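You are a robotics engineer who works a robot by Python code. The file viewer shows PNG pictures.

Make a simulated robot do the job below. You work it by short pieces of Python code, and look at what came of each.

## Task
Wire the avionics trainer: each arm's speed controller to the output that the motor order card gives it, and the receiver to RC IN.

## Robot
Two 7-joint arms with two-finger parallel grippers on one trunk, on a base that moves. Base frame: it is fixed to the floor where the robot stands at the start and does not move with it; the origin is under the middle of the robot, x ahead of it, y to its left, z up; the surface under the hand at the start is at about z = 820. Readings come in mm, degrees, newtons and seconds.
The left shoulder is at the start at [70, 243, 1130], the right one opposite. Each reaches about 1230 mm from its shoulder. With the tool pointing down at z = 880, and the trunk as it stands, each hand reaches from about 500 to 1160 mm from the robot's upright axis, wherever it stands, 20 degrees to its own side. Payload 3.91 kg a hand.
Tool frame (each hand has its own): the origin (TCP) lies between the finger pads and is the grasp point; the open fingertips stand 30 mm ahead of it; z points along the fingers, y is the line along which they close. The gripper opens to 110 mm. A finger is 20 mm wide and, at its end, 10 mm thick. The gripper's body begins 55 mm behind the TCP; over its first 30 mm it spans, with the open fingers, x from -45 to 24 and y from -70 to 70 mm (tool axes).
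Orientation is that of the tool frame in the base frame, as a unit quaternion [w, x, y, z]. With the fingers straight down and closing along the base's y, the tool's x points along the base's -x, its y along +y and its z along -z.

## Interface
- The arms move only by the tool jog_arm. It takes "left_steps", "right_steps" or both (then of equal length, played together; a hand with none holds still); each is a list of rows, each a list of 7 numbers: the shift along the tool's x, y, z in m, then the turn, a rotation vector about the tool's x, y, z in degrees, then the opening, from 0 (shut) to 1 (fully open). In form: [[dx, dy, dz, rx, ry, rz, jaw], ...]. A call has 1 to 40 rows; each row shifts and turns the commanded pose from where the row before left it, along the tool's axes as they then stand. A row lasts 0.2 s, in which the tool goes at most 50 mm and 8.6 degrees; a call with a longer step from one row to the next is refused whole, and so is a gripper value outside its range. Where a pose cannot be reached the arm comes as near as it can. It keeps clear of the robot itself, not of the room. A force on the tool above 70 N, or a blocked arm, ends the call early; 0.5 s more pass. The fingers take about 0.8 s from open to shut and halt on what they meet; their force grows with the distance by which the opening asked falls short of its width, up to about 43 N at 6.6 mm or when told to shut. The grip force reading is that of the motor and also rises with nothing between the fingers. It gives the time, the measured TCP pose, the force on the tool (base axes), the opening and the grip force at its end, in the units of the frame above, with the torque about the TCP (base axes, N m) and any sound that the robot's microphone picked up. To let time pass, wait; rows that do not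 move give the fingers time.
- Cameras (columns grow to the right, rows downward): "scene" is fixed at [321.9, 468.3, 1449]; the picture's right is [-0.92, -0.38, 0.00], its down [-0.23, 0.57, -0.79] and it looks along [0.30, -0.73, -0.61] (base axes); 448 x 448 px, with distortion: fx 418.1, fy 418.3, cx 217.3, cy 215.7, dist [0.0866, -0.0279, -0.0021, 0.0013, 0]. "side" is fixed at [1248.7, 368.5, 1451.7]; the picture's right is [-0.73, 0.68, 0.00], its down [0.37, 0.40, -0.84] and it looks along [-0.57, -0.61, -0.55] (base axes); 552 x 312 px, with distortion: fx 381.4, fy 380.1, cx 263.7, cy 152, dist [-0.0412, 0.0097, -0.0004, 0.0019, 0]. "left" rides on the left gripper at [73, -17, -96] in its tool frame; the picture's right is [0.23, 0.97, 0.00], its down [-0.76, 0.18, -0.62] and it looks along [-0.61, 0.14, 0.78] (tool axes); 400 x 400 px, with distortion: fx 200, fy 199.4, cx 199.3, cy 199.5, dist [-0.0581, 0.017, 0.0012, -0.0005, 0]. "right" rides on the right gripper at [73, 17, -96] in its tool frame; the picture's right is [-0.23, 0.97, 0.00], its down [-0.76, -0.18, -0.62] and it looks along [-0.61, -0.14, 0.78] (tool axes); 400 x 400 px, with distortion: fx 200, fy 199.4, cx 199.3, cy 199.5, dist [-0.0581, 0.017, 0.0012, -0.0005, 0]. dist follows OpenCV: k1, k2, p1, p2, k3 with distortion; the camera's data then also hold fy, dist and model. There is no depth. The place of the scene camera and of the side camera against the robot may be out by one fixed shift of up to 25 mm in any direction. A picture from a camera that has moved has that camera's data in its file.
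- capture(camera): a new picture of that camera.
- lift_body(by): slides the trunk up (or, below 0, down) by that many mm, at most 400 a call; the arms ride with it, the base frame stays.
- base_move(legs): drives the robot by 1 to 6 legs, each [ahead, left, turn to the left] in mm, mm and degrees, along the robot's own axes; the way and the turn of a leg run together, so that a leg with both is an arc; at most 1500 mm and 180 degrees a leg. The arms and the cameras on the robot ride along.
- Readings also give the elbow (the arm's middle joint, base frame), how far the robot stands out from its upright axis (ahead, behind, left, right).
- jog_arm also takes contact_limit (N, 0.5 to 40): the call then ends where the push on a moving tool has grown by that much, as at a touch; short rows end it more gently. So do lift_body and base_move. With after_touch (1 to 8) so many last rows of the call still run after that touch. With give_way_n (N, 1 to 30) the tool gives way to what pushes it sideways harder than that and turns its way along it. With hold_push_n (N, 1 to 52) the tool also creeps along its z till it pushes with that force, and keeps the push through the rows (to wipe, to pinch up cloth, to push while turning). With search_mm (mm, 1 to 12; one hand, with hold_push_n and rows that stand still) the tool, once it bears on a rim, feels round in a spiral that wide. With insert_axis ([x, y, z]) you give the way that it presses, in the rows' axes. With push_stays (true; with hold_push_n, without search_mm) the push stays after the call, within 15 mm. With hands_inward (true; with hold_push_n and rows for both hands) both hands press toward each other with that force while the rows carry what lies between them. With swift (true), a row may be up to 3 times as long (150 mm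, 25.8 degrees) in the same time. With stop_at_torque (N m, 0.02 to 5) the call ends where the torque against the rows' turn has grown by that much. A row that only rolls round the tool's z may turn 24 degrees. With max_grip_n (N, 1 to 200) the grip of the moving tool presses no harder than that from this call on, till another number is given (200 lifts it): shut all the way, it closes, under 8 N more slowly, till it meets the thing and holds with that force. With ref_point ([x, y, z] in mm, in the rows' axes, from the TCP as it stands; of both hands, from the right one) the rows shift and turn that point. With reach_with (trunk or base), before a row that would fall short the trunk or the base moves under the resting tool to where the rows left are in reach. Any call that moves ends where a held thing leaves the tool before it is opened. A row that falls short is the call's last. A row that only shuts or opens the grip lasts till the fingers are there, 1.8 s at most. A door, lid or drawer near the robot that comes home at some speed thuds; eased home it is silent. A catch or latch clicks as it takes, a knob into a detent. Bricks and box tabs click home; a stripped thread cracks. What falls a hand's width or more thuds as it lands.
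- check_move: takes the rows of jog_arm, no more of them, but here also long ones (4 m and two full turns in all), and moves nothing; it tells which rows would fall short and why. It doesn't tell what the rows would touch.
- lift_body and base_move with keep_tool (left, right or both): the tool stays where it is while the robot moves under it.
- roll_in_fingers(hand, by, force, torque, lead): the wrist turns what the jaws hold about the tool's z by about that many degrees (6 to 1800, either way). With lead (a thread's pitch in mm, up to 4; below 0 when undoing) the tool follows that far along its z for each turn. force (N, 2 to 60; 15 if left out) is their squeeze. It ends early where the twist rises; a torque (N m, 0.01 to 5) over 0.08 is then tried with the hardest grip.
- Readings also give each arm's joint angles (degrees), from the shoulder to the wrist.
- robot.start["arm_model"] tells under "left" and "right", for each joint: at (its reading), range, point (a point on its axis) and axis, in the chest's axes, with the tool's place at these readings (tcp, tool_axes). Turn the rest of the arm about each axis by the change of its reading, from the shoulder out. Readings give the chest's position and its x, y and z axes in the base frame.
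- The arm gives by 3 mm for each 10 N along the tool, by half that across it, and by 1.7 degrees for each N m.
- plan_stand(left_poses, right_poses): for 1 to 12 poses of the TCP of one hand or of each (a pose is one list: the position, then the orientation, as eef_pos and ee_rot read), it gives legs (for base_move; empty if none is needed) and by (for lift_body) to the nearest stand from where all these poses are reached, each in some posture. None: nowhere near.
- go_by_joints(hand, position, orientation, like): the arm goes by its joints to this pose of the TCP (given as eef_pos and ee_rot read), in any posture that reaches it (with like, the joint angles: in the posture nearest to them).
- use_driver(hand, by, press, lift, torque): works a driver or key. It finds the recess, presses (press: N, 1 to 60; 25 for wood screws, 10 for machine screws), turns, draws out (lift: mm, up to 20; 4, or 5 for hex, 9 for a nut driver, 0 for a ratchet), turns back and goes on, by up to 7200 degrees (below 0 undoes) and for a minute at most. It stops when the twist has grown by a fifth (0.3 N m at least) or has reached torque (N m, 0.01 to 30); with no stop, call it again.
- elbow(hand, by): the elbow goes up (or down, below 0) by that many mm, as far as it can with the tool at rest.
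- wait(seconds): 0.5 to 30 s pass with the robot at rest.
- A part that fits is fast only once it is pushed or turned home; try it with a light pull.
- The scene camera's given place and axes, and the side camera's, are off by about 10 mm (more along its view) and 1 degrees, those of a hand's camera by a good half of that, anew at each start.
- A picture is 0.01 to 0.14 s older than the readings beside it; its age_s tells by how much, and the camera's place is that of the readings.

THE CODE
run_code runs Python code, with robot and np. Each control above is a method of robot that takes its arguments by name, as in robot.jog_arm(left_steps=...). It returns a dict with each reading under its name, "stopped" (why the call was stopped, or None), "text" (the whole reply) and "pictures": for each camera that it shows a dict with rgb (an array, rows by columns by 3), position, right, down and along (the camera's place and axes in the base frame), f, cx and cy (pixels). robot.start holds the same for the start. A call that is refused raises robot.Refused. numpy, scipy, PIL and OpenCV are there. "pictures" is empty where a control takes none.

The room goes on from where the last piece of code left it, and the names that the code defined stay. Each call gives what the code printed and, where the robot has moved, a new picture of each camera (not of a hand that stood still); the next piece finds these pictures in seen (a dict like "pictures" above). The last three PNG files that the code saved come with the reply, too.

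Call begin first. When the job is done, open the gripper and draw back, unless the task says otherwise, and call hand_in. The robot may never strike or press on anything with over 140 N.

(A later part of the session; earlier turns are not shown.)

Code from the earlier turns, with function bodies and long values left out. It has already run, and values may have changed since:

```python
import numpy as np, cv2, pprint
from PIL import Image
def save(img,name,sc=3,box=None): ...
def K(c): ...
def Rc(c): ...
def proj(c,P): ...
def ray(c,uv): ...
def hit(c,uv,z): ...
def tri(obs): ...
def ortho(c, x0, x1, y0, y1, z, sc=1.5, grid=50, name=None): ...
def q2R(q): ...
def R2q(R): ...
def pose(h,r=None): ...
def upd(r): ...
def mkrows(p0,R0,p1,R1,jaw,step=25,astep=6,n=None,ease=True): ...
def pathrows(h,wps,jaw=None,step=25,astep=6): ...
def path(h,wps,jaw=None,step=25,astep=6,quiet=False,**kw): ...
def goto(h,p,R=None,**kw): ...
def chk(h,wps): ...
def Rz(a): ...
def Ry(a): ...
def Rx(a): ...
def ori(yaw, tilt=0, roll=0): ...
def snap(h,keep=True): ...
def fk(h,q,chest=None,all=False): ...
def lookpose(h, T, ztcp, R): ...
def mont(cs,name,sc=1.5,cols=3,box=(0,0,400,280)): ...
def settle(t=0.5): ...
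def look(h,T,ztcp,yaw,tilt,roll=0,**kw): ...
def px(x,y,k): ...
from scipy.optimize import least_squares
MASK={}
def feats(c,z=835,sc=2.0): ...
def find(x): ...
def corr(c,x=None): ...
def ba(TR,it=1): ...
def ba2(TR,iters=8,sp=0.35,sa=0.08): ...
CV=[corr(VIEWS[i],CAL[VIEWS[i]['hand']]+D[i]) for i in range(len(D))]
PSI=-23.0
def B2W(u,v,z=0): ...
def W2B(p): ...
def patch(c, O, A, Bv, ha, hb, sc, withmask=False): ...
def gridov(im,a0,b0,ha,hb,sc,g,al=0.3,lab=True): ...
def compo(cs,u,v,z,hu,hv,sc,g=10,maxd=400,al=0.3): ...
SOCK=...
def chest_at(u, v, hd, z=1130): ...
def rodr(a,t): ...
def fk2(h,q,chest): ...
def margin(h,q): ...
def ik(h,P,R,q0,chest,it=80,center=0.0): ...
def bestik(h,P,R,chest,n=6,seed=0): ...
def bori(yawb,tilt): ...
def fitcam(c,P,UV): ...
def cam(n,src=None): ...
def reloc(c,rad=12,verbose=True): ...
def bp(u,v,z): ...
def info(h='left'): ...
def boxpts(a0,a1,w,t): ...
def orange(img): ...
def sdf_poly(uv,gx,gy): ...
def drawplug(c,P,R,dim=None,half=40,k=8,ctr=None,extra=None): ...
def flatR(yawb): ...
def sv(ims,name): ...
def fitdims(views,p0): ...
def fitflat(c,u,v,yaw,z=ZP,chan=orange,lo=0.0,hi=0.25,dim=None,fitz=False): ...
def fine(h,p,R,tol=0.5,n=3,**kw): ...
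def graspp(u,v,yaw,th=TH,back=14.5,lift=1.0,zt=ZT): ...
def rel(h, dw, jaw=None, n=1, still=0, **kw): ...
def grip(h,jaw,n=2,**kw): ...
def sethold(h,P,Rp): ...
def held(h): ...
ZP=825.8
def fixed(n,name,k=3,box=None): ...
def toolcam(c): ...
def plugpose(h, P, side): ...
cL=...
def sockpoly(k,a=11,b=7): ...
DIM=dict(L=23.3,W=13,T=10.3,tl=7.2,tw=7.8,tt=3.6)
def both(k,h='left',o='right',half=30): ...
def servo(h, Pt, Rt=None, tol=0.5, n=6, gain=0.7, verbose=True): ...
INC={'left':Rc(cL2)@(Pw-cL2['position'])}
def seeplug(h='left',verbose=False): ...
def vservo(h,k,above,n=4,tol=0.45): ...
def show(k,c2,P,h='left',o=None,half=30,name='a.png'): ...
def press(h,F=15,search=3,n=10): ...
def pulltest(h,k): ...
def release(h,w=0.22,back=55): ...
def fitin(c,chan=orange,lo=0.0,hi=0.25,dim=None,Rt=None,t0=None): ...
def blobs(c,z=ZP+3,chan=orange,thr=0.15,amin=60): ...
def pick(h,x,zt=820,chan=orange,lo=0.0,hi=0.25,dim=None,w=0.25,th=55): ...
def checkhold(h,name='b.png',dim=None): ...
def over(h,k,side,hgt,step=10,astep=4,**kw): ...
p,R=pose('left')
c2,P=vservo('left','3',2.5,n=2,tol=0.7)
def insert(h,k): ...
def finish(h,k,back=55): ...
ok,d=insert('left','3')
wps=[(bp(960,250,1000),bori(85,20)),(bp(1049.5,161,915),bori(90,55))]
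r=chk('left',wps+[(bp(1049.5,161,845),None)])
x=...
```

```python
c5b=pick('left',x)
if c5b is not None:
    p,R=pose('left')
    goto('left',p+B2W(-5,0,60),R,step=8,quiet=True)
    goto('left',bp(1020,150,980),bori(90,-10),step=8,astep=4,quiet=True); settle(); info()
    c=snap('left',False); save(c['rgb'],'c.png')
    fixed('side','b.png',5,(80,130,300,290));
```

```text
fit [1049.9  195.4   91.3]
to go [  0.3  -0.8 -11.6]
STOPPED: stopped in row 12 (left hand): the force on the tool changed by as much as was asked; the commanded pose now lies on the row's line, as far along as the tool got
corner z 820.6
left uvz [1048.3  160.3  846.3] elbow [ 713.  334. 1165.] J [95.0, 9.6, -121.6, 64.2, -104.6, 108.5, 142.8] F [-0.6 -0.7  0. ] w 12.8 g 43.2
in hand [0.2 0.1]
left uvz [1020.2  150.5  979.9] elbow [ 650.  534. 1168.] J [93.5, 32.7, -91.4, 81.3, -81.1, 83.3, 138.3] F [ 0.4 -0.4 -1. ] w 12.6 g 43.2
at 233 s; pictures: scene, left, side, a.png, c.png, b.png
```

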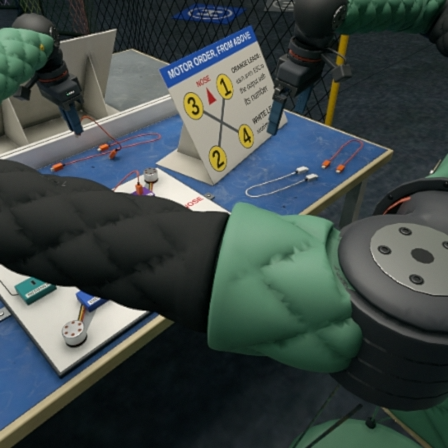

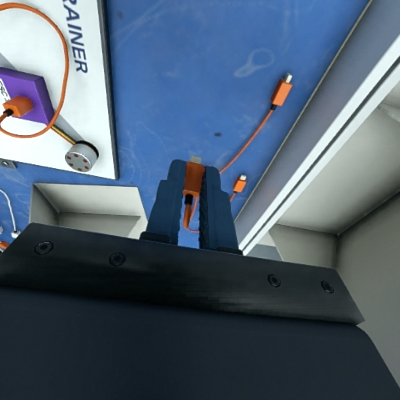

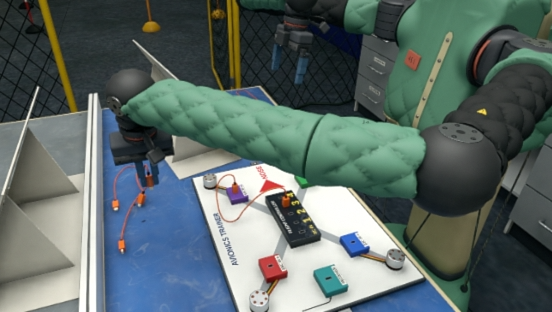

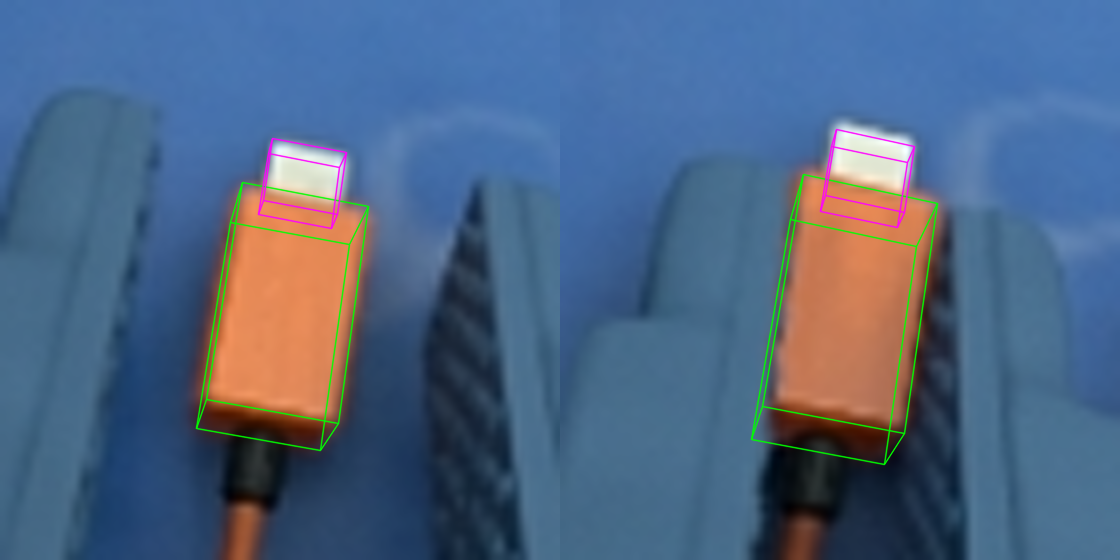

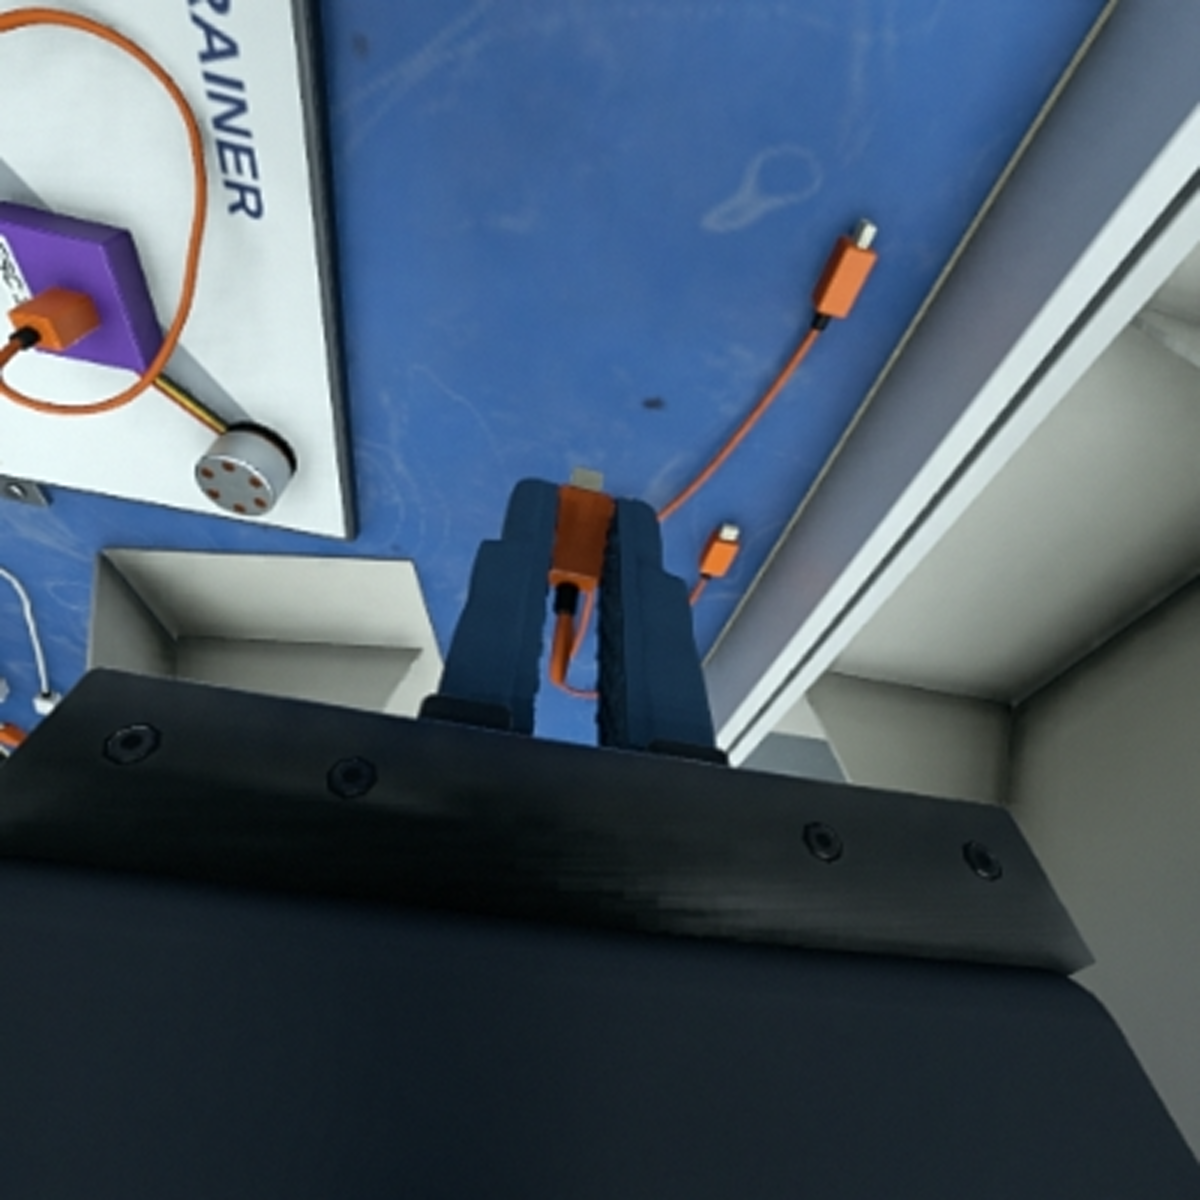

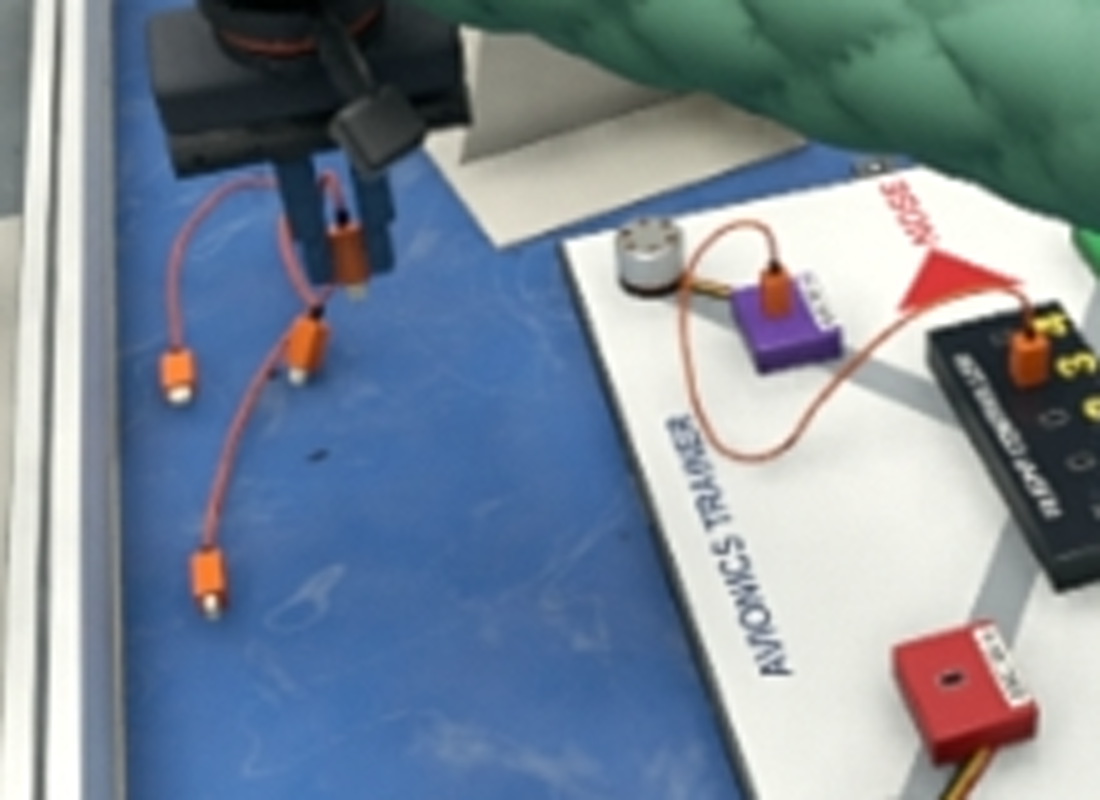

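```python
goto('left',bp(990,260,950),bori(90,-35),step=6,astep=3,quiet=True); settle(); info()
fixed('side','a.png',5,(80,130,300,312));
goto('left',bp(930,350,950),bori(90,-35),step=6,astep=3,quiet=True); settle(); info()
fixed('side','b.png',5,(80,130,300,312));
c=snap('left',False); save(c['rgb'],'c.png')
```

```text
left uvz [991.9 260.7 949.7] elbow [ 568.  648. 1088.] J [82.2, 47.6, -80.3, 86.1, -67.3, 72.3, 124.0] F [-0.4 -1.7 -0.1] w 12.6 g 43.4
left uvz [929.3 350.1 949.7] elbow [ 487.  715. 1086.] J [80.2, 58.4, -78.8, 94.0, -65.6, 72.8, 121.4] F [-0.7  0.4 -1.4] w 12.6 g 42.2
at 243 s; pictures: scene, left, side, a.png, b.png, c.png
```

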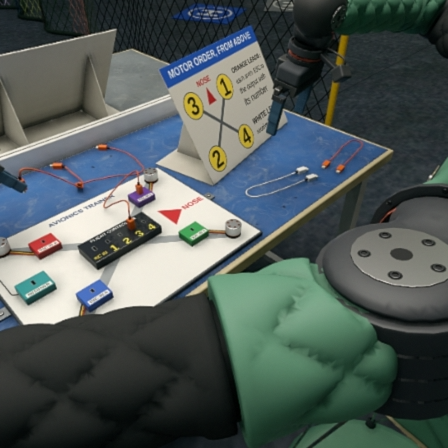

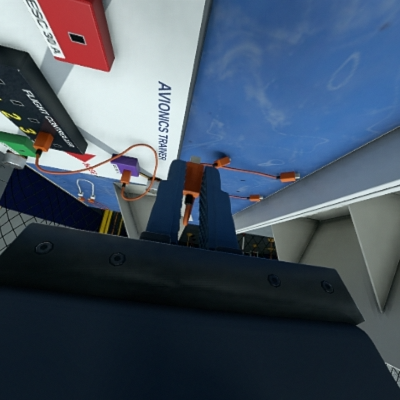

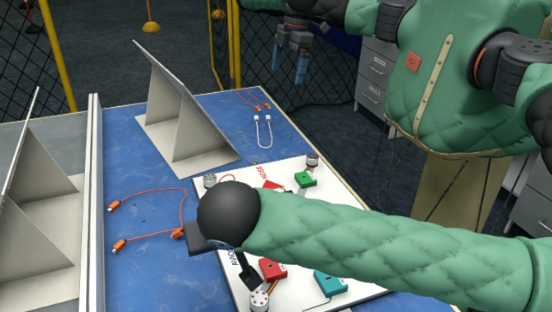

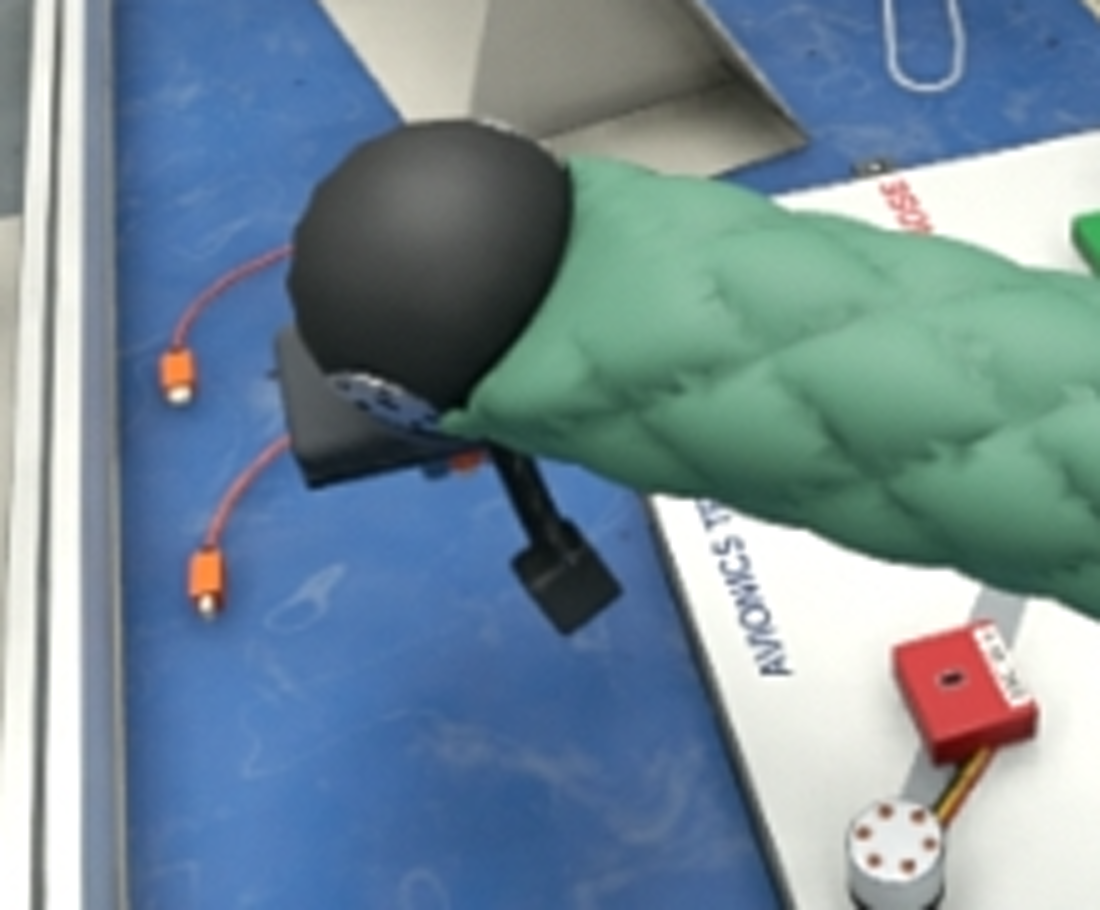

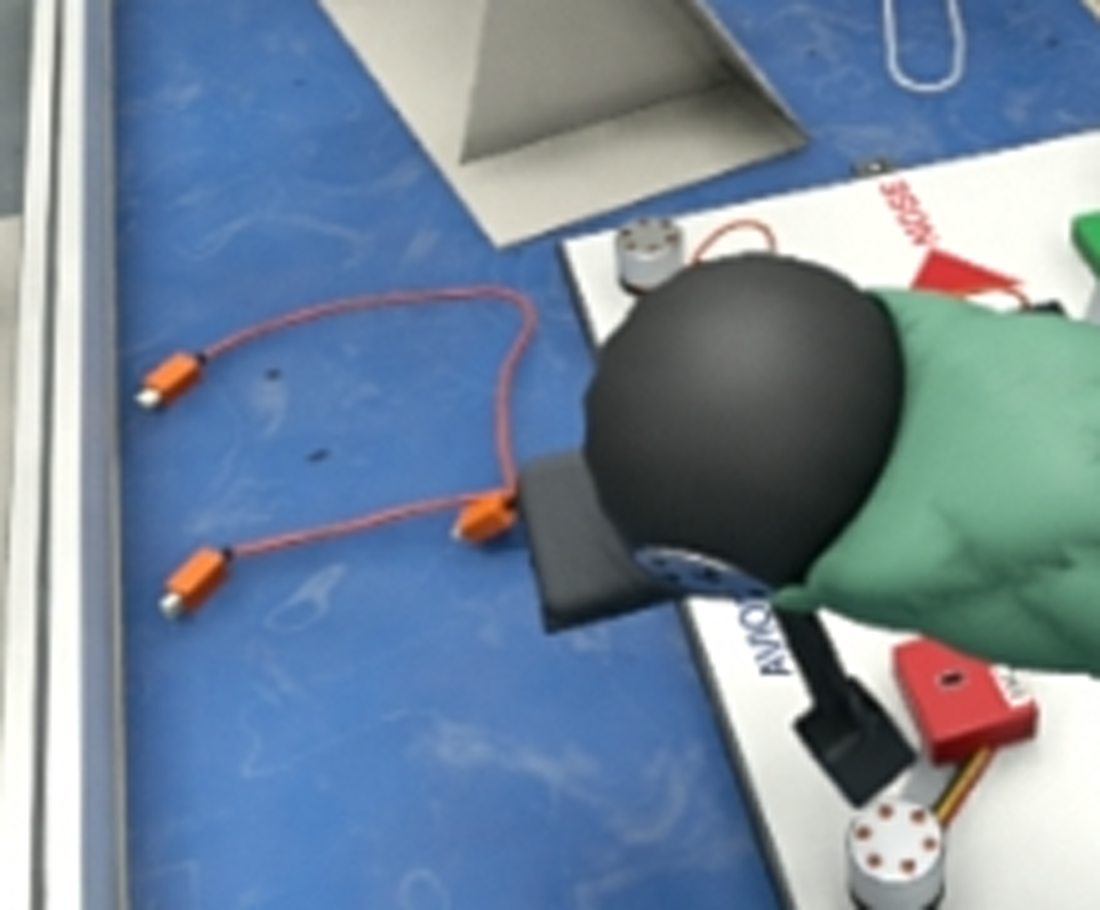

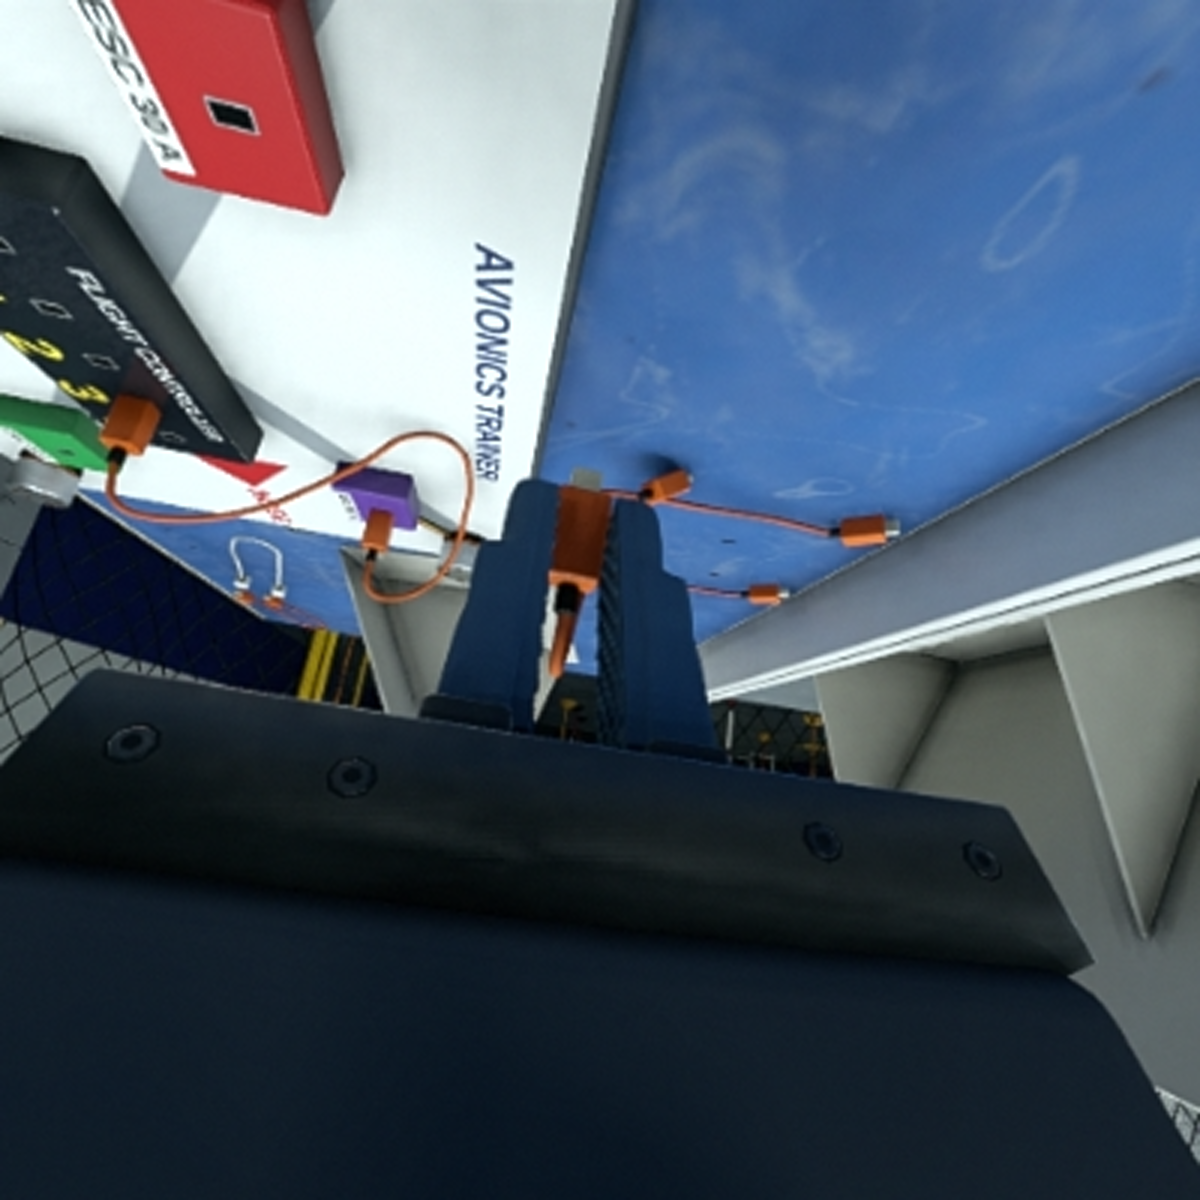

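```python
r=over('left','red',1,30,step=6,contact_limit=5); info()
r=over('left','red',1,6,step=6,contact_limit=5); info()
c2,P=vservo('left','red',2.5,n=3,tol=0.7); show('red',c2,P,half=35)
fixed('side','b.png',5,(80,130,330,312));
```

```text
left uvz [827.4 375.2 920.5] elbow [ 407.  766. 1090.] J [78.7, 68.7, -81.1, 107.1, -65.5, 68.8, 122.4] F [-0.3 -0.4  0. ] w 12.6 g 43.0
left uvz [829.8 377.4 897.4] elbow [ 406.  761. 1082.] J [77.1, 68.4, -81.5, 106.5, -66.2, 67.5, 121.2] F [ 0.  -0.3  0. ] w 12.6 g 43.5
reloc: few 2
  seen off [-0.7  0.2  5.8] read off [0.3 1.5 3.7]
at 250 s; pictures: scene, left, side, a.png, b.png
```

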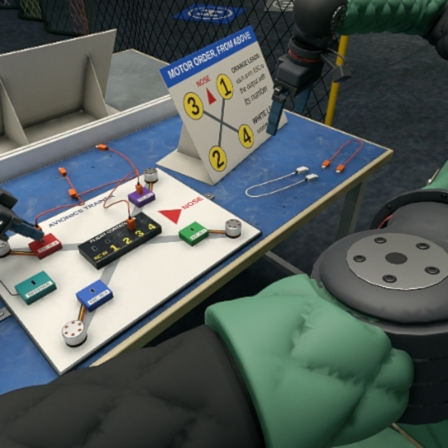

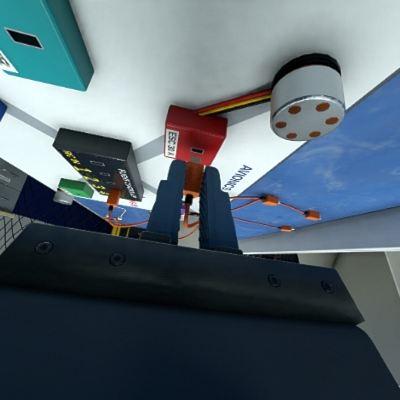

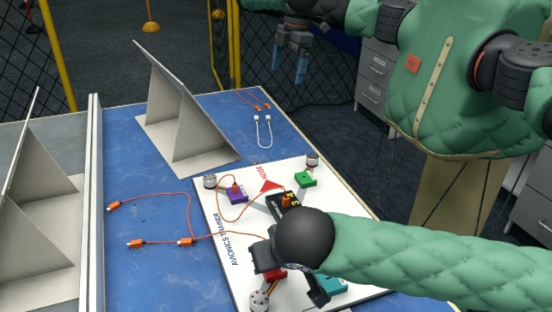

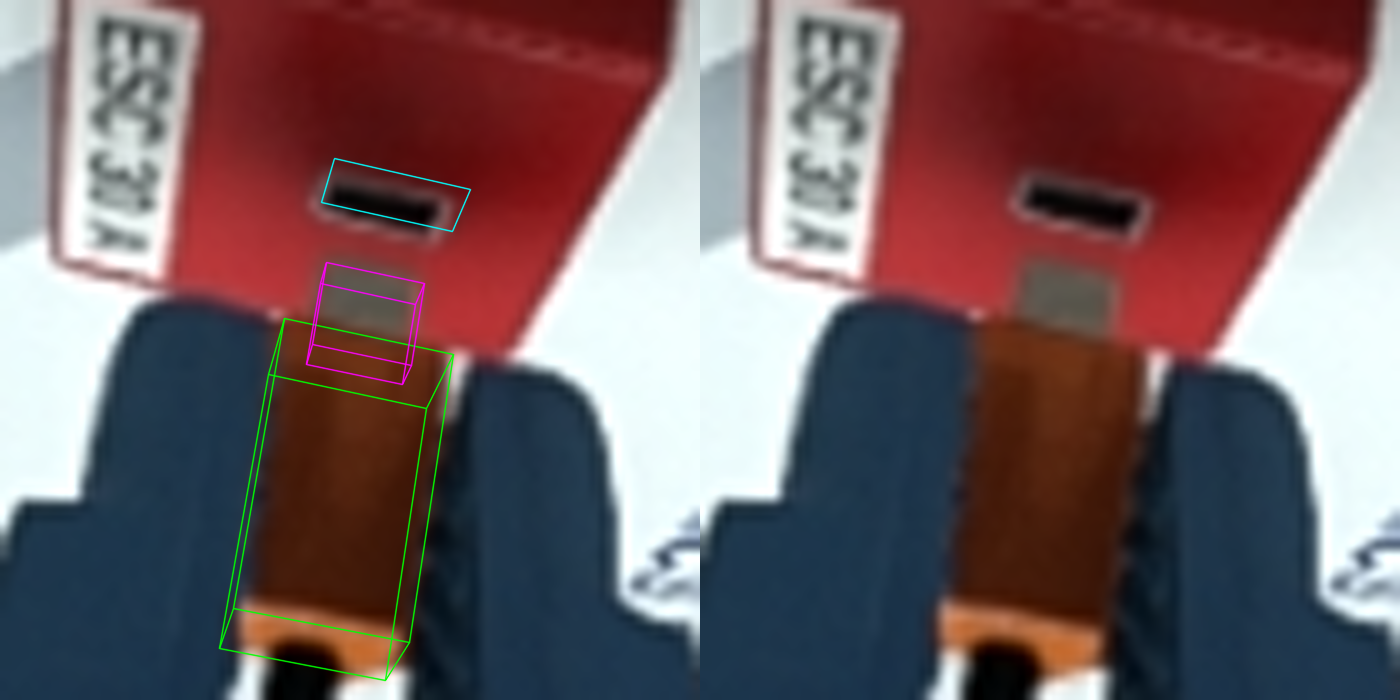

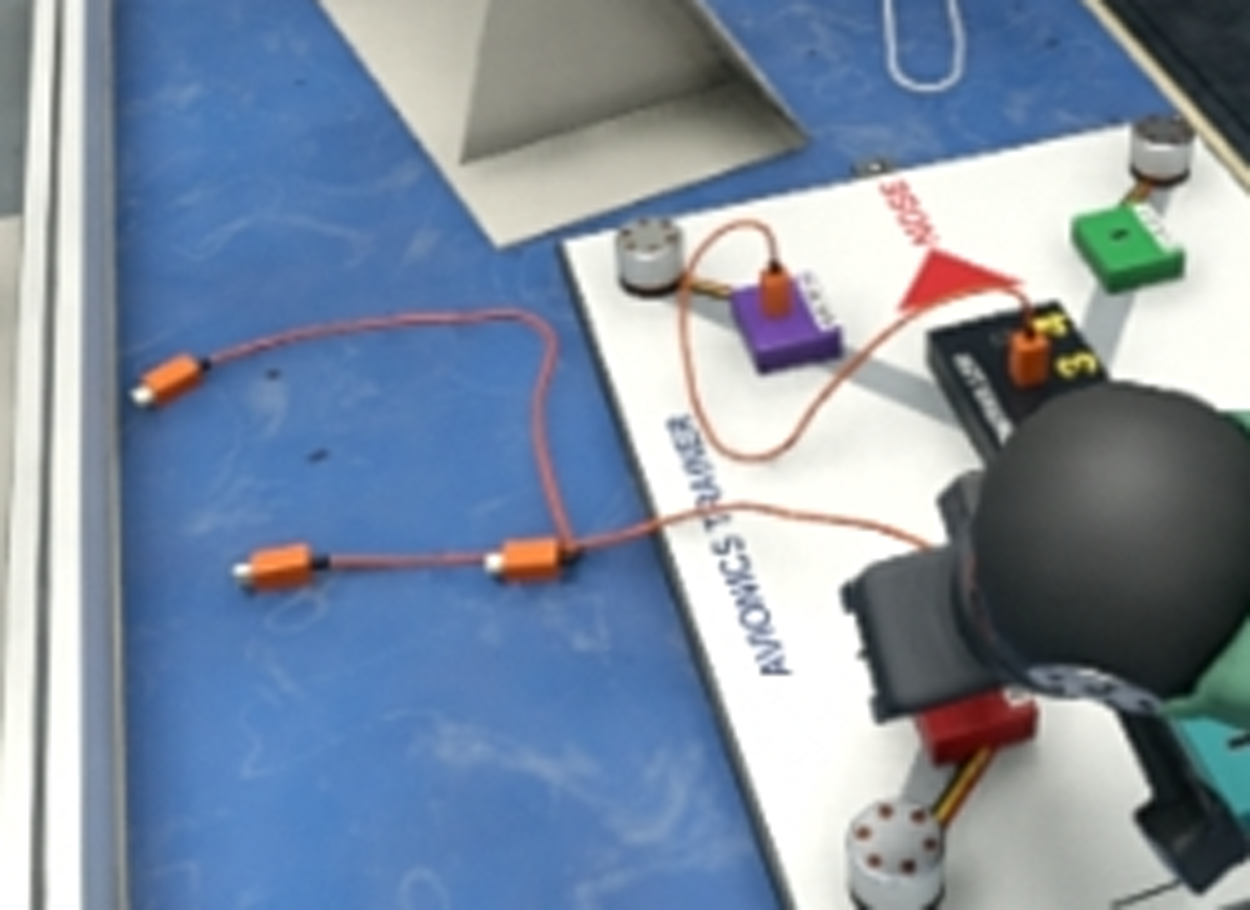

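```python
PATCH=[]
def addpatch(u,v,z,hu,hv,maxd=330):
    im=compo(CV,u,v,z,hu,hv,4,g=0,maxd=maxd); PATCH.append(dict(u=u,v=v,z=z,hu=hu,hv=hv,im=cv2.cvtColor(im,cv2.COLOR_RGB2GRAY).astype(np.float32)))
for k in('red','purple','blue','green','rx'):
    u,v,z=SOCK[k]; addpatch(u-20.5,v,z,7,23 if k!='rx' else 25); addpatch(u,v,z,10,8,maxd=600)
for v in(296,266,236,206,176): addpatch(709.5,v,853,10,15)
for v in(275,236,197): addpatch(758,v,853,6,21)
for v in(290,236,182): addpatch(888,v,831.2,10,28)
addpatch(733,50,831.2,12,30); addpatch(733,108,831.2,34,24)
for u,v in((872,422),(872,50),(592,422),(592,50)): addpatch(u,v,858,16,16)
def reloc2(craw,verbose=False,S=6):
    c=corr(craw); g=cv2.cvtColor(c['rgb'],cv2.COLOR_RGB2GRAY).astype(np.float32)
    vis=np.full((400,400),1,np.uint8)
    if c['hand']=='left':
        cv2.fillPoly(vis,[np.array([(0,240),(30,218),(140,228),(155,180),(170,156),(182,157),(186,152),(204,154),(205,163),(221,165),(243,248),(340,262),(400,400),(0,400)])],0)
    else: vis=(MASK['right']>0).astype(np.uint8)
    Ps=[];UV=[];Wt=[]
    for pt in PATCH:
        cs=np.array([bp(pt['u']+a*pt['hu'],pt['v']+b*pt['hv'],pt['z']) for a,b in((1,1),(1,-1),(-1,-1),(-1,1))]); q=proj(c,cs)
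        if q.min()<S+2 or q.max()>397-S or cv2.contourArea(q.astype(np.float32))<70: continue
        x0,y0=np.floor(q.min(0)).astype(int); x1,y1=np.ceil(q.max(0)).astype(int)+1
        k=3; gy,gx=np.mgrid[0:(y1-y0)*k,0:(x1-x0)*k]; pix=np.stack([(gx+0.5)/k-0.5+x0,(gy+0.5)/k-0.5+y0],-1).reshape(-1,1,2)
        n=cv2.undistortPoints(pix,K(c),np.array(c['dist'],float))[:,0]; d=np.c_[n,np.ones(len(n))]@Rc(c)
        Wp=(c['position']+d*((pt['z']-c['position'][2])/d[:,2])[:,None])@Rz(PSI)
        my=((pt['u']+pt['hu']-Wp[:,0])*4).reshape(gx.shape).astype(np.float32); mx=((pt['v']+pt['hv']-Wp[:,1])*4).reshape(gx.shape).astype(np.float32)
        T=cv2.remap(pt['im'],mx,my,cv2.INTER_LINEAR,borderMode=cv2.BORDER_REPLICATE); M=cv2.remap(np.ones_like(pt['im']),mx,my,cv2.INTER_NEAREST)
        T=cv2.GaussianBlur(cv2.resize(T,(x1-x0,y1-y0),interpolation=cv2.INTER_AREA),(0,0),0.5); M=cv2.resize(M,(x1-x0,y1-y0),interpolation=cv2.INTER_AREA)>0.7
        M2=M&(vis[y0:y1,x0:x1]>0)
        if M2.sum()<0.75*M.sum() or M2.sum()<40: continue
        t=T[M2]-T[M2].mean(); t/=np.linalg.norm(t)+1e-6; N=np.zeros((2*S+1,2*S+1))
        for i in range(-S,S+1):
            for j in range(-S,S+1):
                a=g[y0+i:y1+i,x0+j:x1+j][M2]; a=a-a.mean(); N[i+S,j+S]=a@t/(np.linalg.norm(a)+1e-6)
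        i,j=np.unravel_index(N.argmax(),N.shape)
        if N[i,j]<0.7 or min(i,j)==0 or max(i,j)==2*S: continue
        yy,xx=np.mgrid[-1:2,-1:2]; A=np.c_[np.ones(9),xx.ravel(),yy.ravel(),xx.ravel()**2,xx.ravel()*yy.ravel(),yy.ravel()**2]
        co=np.linalg.lstsq(A,N[i-1:i+2,j-1:j+2].ravel(),rcond=None)[0]; Hh=np.array([[2*co[3],co[4]],[co[4],2*co[5]]])
        ds=-np.linalg.solve(Hh,co[1:3])
        if np.abs(ds).max()>1.2: continue
        Pc=bp(pt['u'],pt['v'],pt['z']); Ps.append(Pc); UV.append(proj(c,Pc)[0]+[j-S+ds[0],i-S+ds[1]])
    if len(Ps)<1: print('reloc2: none'); return c,None
    Ps=np.array(Ps);UV=np.array(UV)
    def res(x): return np.r_[(proj(corr(c,x),Ps)-UV).ravel()/0.3,x[:3]/1.3,x[3:]/0.12]
    so=least_squares(res,np.zeros(6)); so=least_squares(res,so.x,loss='soft_l1'); c2=corr(c,so.x)
    er=np.linalg.norm(so.fun[:-6].reshape(-1,2),axis=1)*0.3
    if verbose: print('   patches',len(Ps),'med',round(np.median(er),2),'shift',np.round(W2B(c2['position']-c['position']),1))
    return c2,c2['position']-c['position']
a,_=reloc2(cL,True); print('vs sift',W2B(a['position']-reloc(cL)[0]['position']))
def seeplug(h='left',verbose=True):
    c=snap(h,False); c2,off=reloc2(c,verbose=verbose)
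    return c2,c2['position']+Rc(c2).T@INC[h],off
c2,P=vservo('left','red',2.5,n=3,tol=0.7); show('red',c2,P,half=35)
```

```text
patches 1 med 0.07 shift [-0.8  1.1 -2. ]
reloc n 80 med 0.3 true minus read (board axes) [-1.36  1.73 -1.82] rot [ 0.03 -0.13  0.  ]
vs sift [ 0.7761337  -0.66532513 -0.21306964]
   patches 8 med 0.26 shift [ 0.8  1.3 -0.4]
  seen off [0.1 1.6 5.4] read off [0.3 1.5 3.7]
   patches 7 med 0.16 shift [ 0.7  1.6 -0.6]
  seen off [0.3 0.2 0.6] read off [ 0.2 -0.6 -0.7]
at 251 s; pictures: scene, left, side, a.png
```

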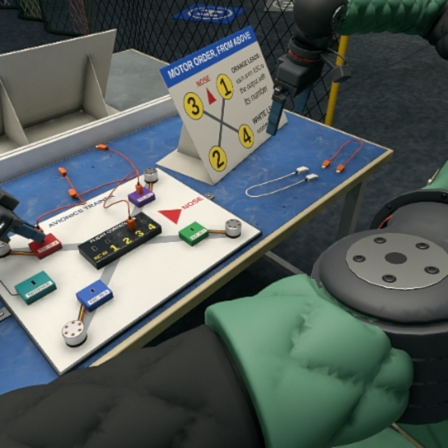

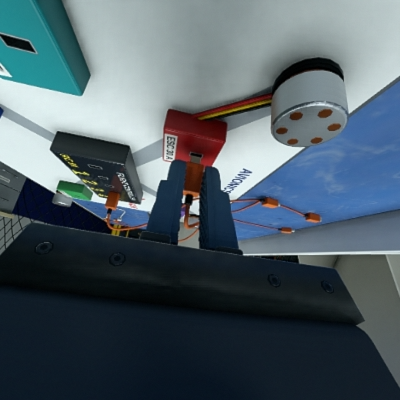

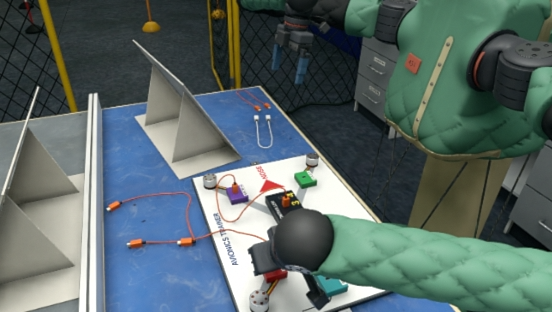

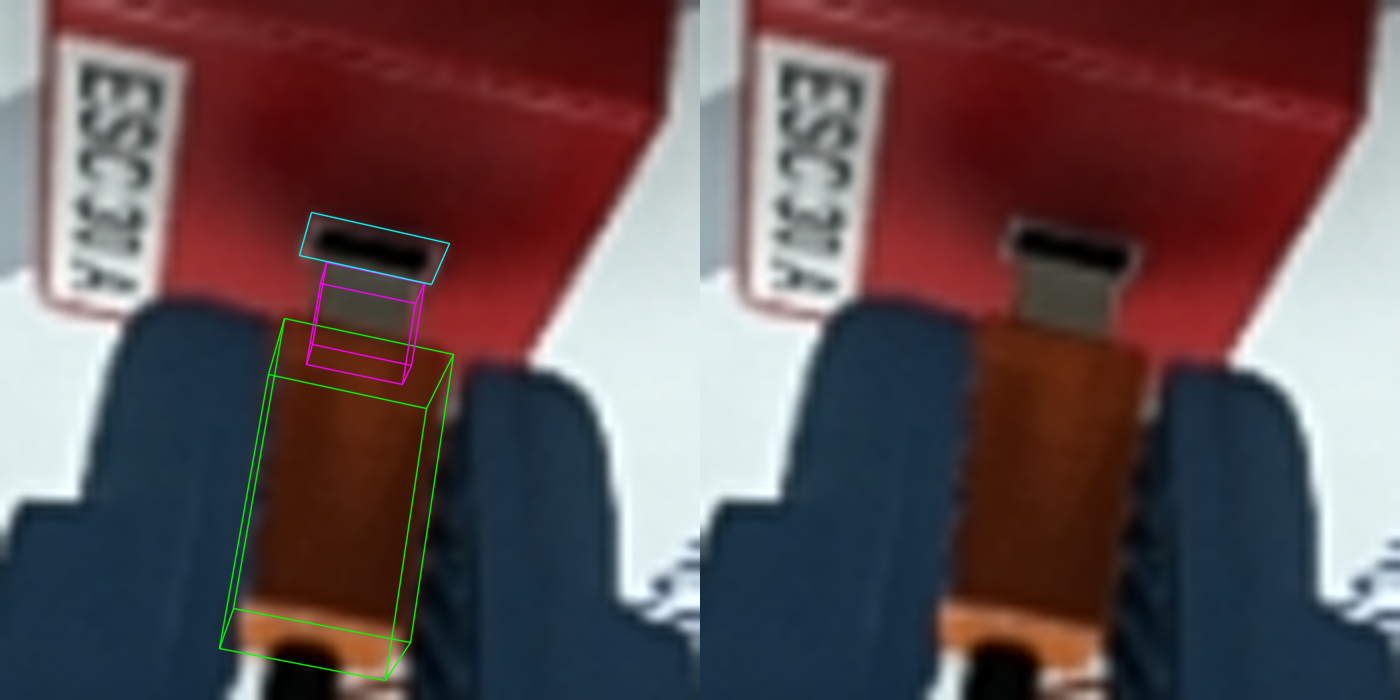

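```python
ok,d=insert('left','red')
if ok and d[2]<1.8:
    finish('left','red')
    goto('left',bp(850,410,1010),bori(90,-30),quiet=True)
    goto('left',bp(960,260,960),bori(30,20),quiet=True,jaw=1.0); settle(); info()
    cA=snap('left',False); save(cA['rgb'],'b.png')
    cA2=reloc2(cA,True)[0]
    Image.fromarray(compo([cA2],1010,200,826,130,190,3.5,g=20,maxd=900)).save('c.png')
```

```text
STOPPED: stopped in row 10 (left hand): it sank and bears again, or is held from two sides; the commanded pose is now the measured one
heard: snap
the left tool went since the first touch: [0.5, 1.4, -6.2]
   patches 5 med 0.22 shift [-0.2  2.3 -0.3]
plug over socket [ 0.4 -0.8  0.4]
STOPPED: stopped in row 6 (left hand): the force on the tool changed by as much as was asked; the commanded pose now lies on the row's line, as far along as the tool got
   patches 4 med 0.21 shift [-0.5  2.3  0.3]
pull: Fz before 1.8 after [-1.57, -0.01, -0.64] plug over socket [ 0.5 -0.5  0.4]
force before release [-2.3  0.   9.2]
left uvz [830.6 403.9 918.5] elbow [ 389.  770. 1083.] J [76.4, 70.4, -79.0, 105.0, -62.4, 69.1, 117.4] F [-0.2  0.3  0.1] w 23.6 g 0.1
left uvz [960.2 259.6 959. ] elbow [ 589.  625. 1142.] J [92.9, 44.4, -91.3, 101.1, -108.4, 88.9, 87.2] F [ 0.3 -0.3  0.3] w 109.8 g 0.1
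   patches 1 med 0.05 shift [ 0.5  0.8 -0.2]
at 270 s; pictures: scene, left, side, a.png, b.png, c.png
```

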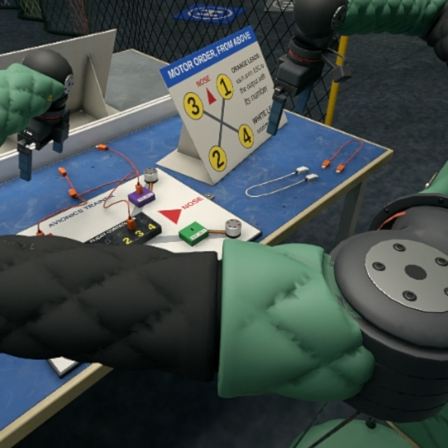

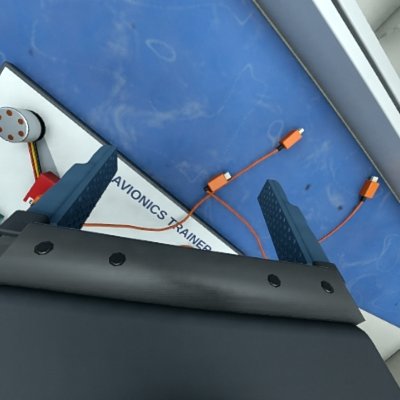

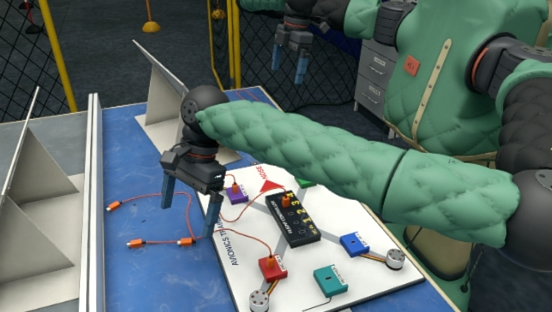

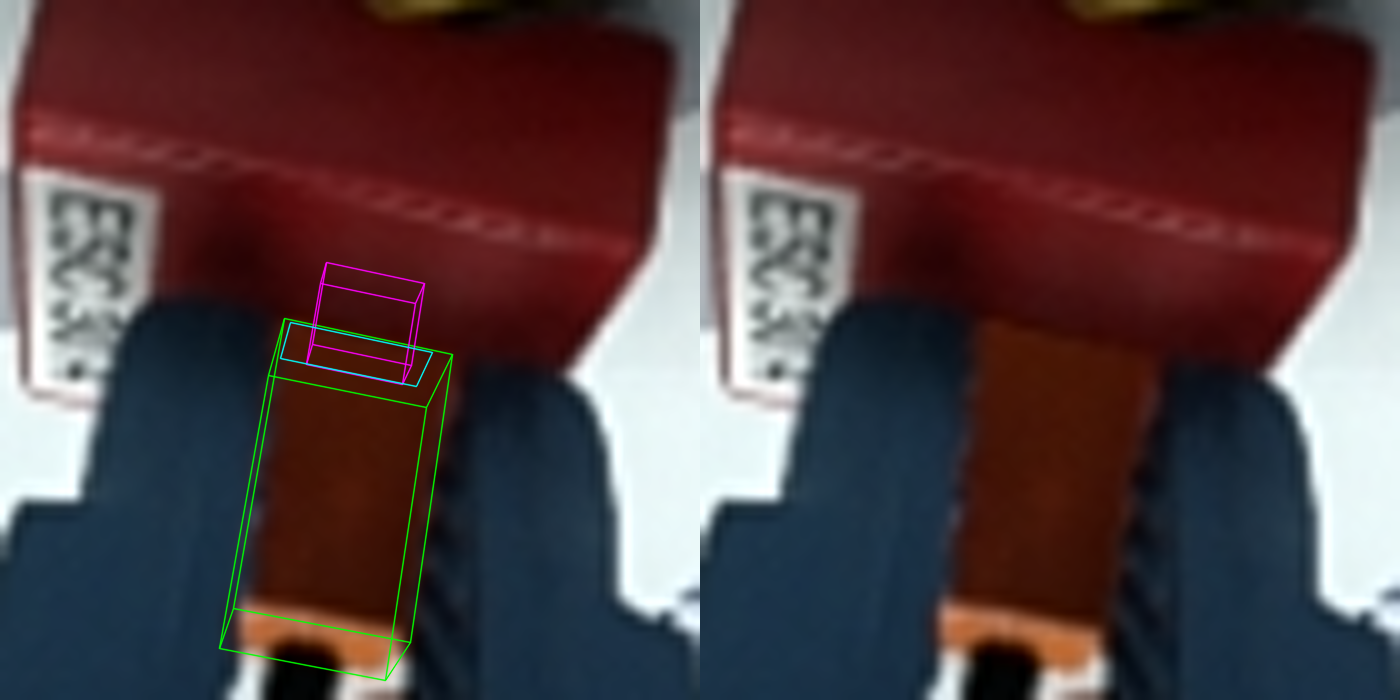

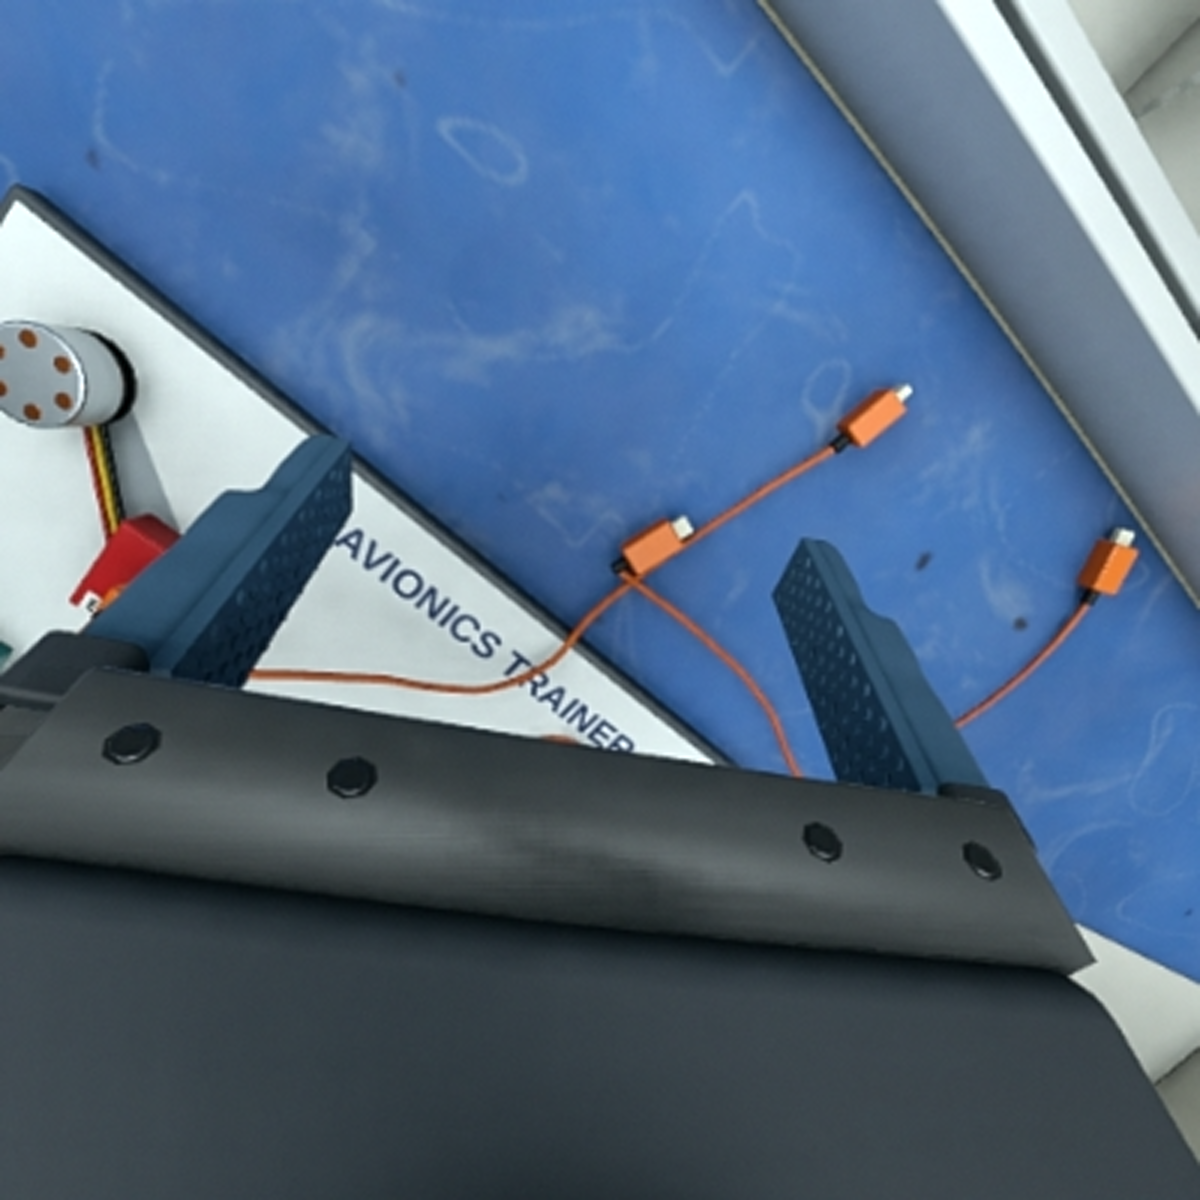

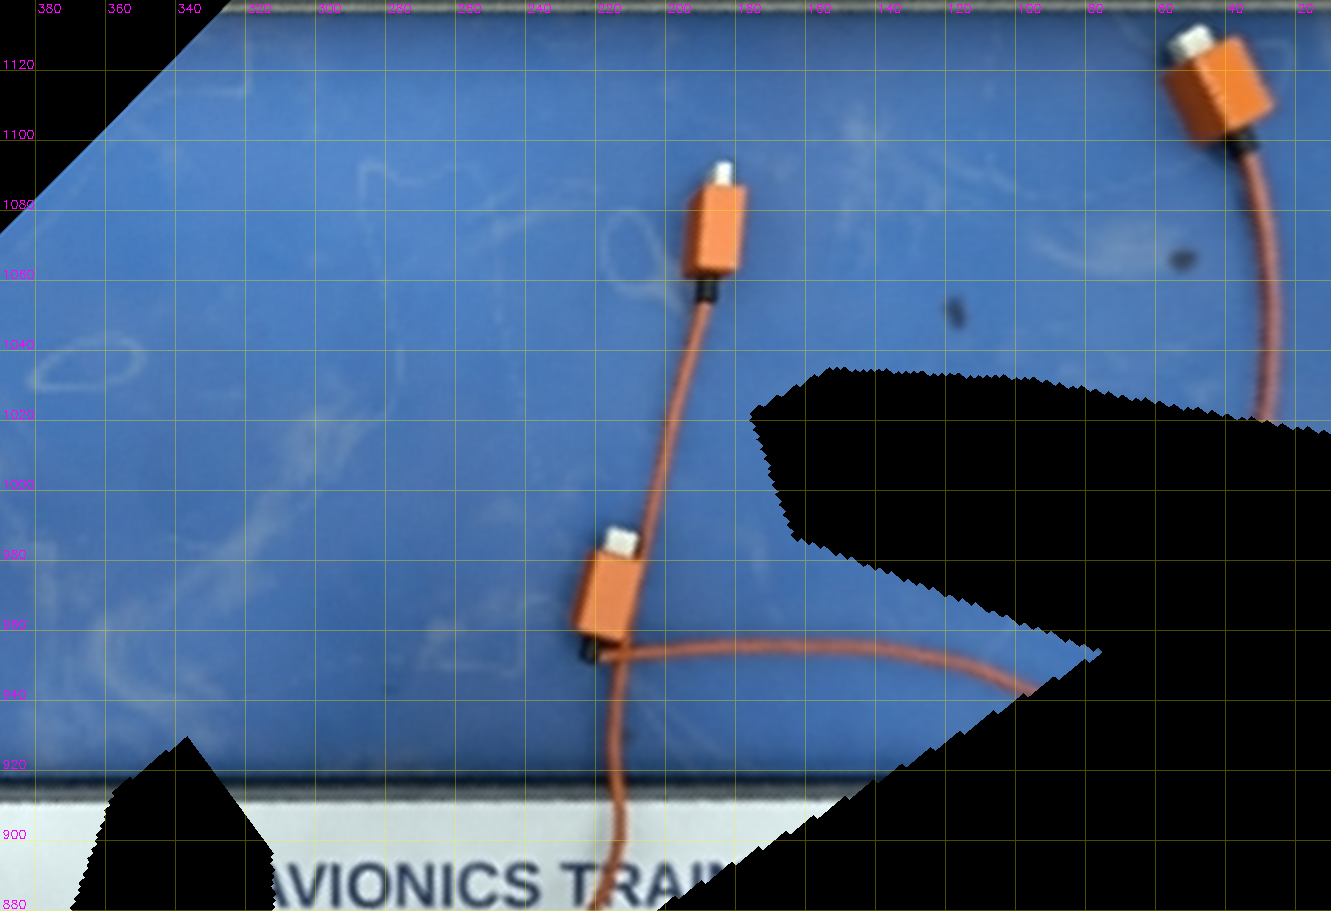

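```python
cs=[]
for yaw,tilt in((-10,35),(-70,50)):
    R=bori(yaw,tilt); p=lookpose('left',bp(960,215,826),905,R); goto('left',p,R,quiet=True); settle(); info(); cs.append(corr(snap('left',False)))
for c,n in zip(cs,('a.png','b.png')):
    sv([drawplug(c,bp(975,213,826),flatR(-15),half=45,k=12)[1]],n)
```

```text
left uvz [906.3 223.6 905.4] elbow [ 542.  676. 1115.] J [88.8, 51.7, -94.9, 115.6, -124.3, 66.1, 62.1] F [0.3 0.  0.7] w 109.8 g 0.0
left uvz [932.7 291.8 905.9] elbow [ 470.  725. 1076.] J [79.5, 60.5, -85.8, 100.9, -63.9, 44.4, -44.1] F [-1.   0.3  0. ] w 109.8 g 0.0
at 276 s; pictures: scene, left, side, a.png, b.png
```

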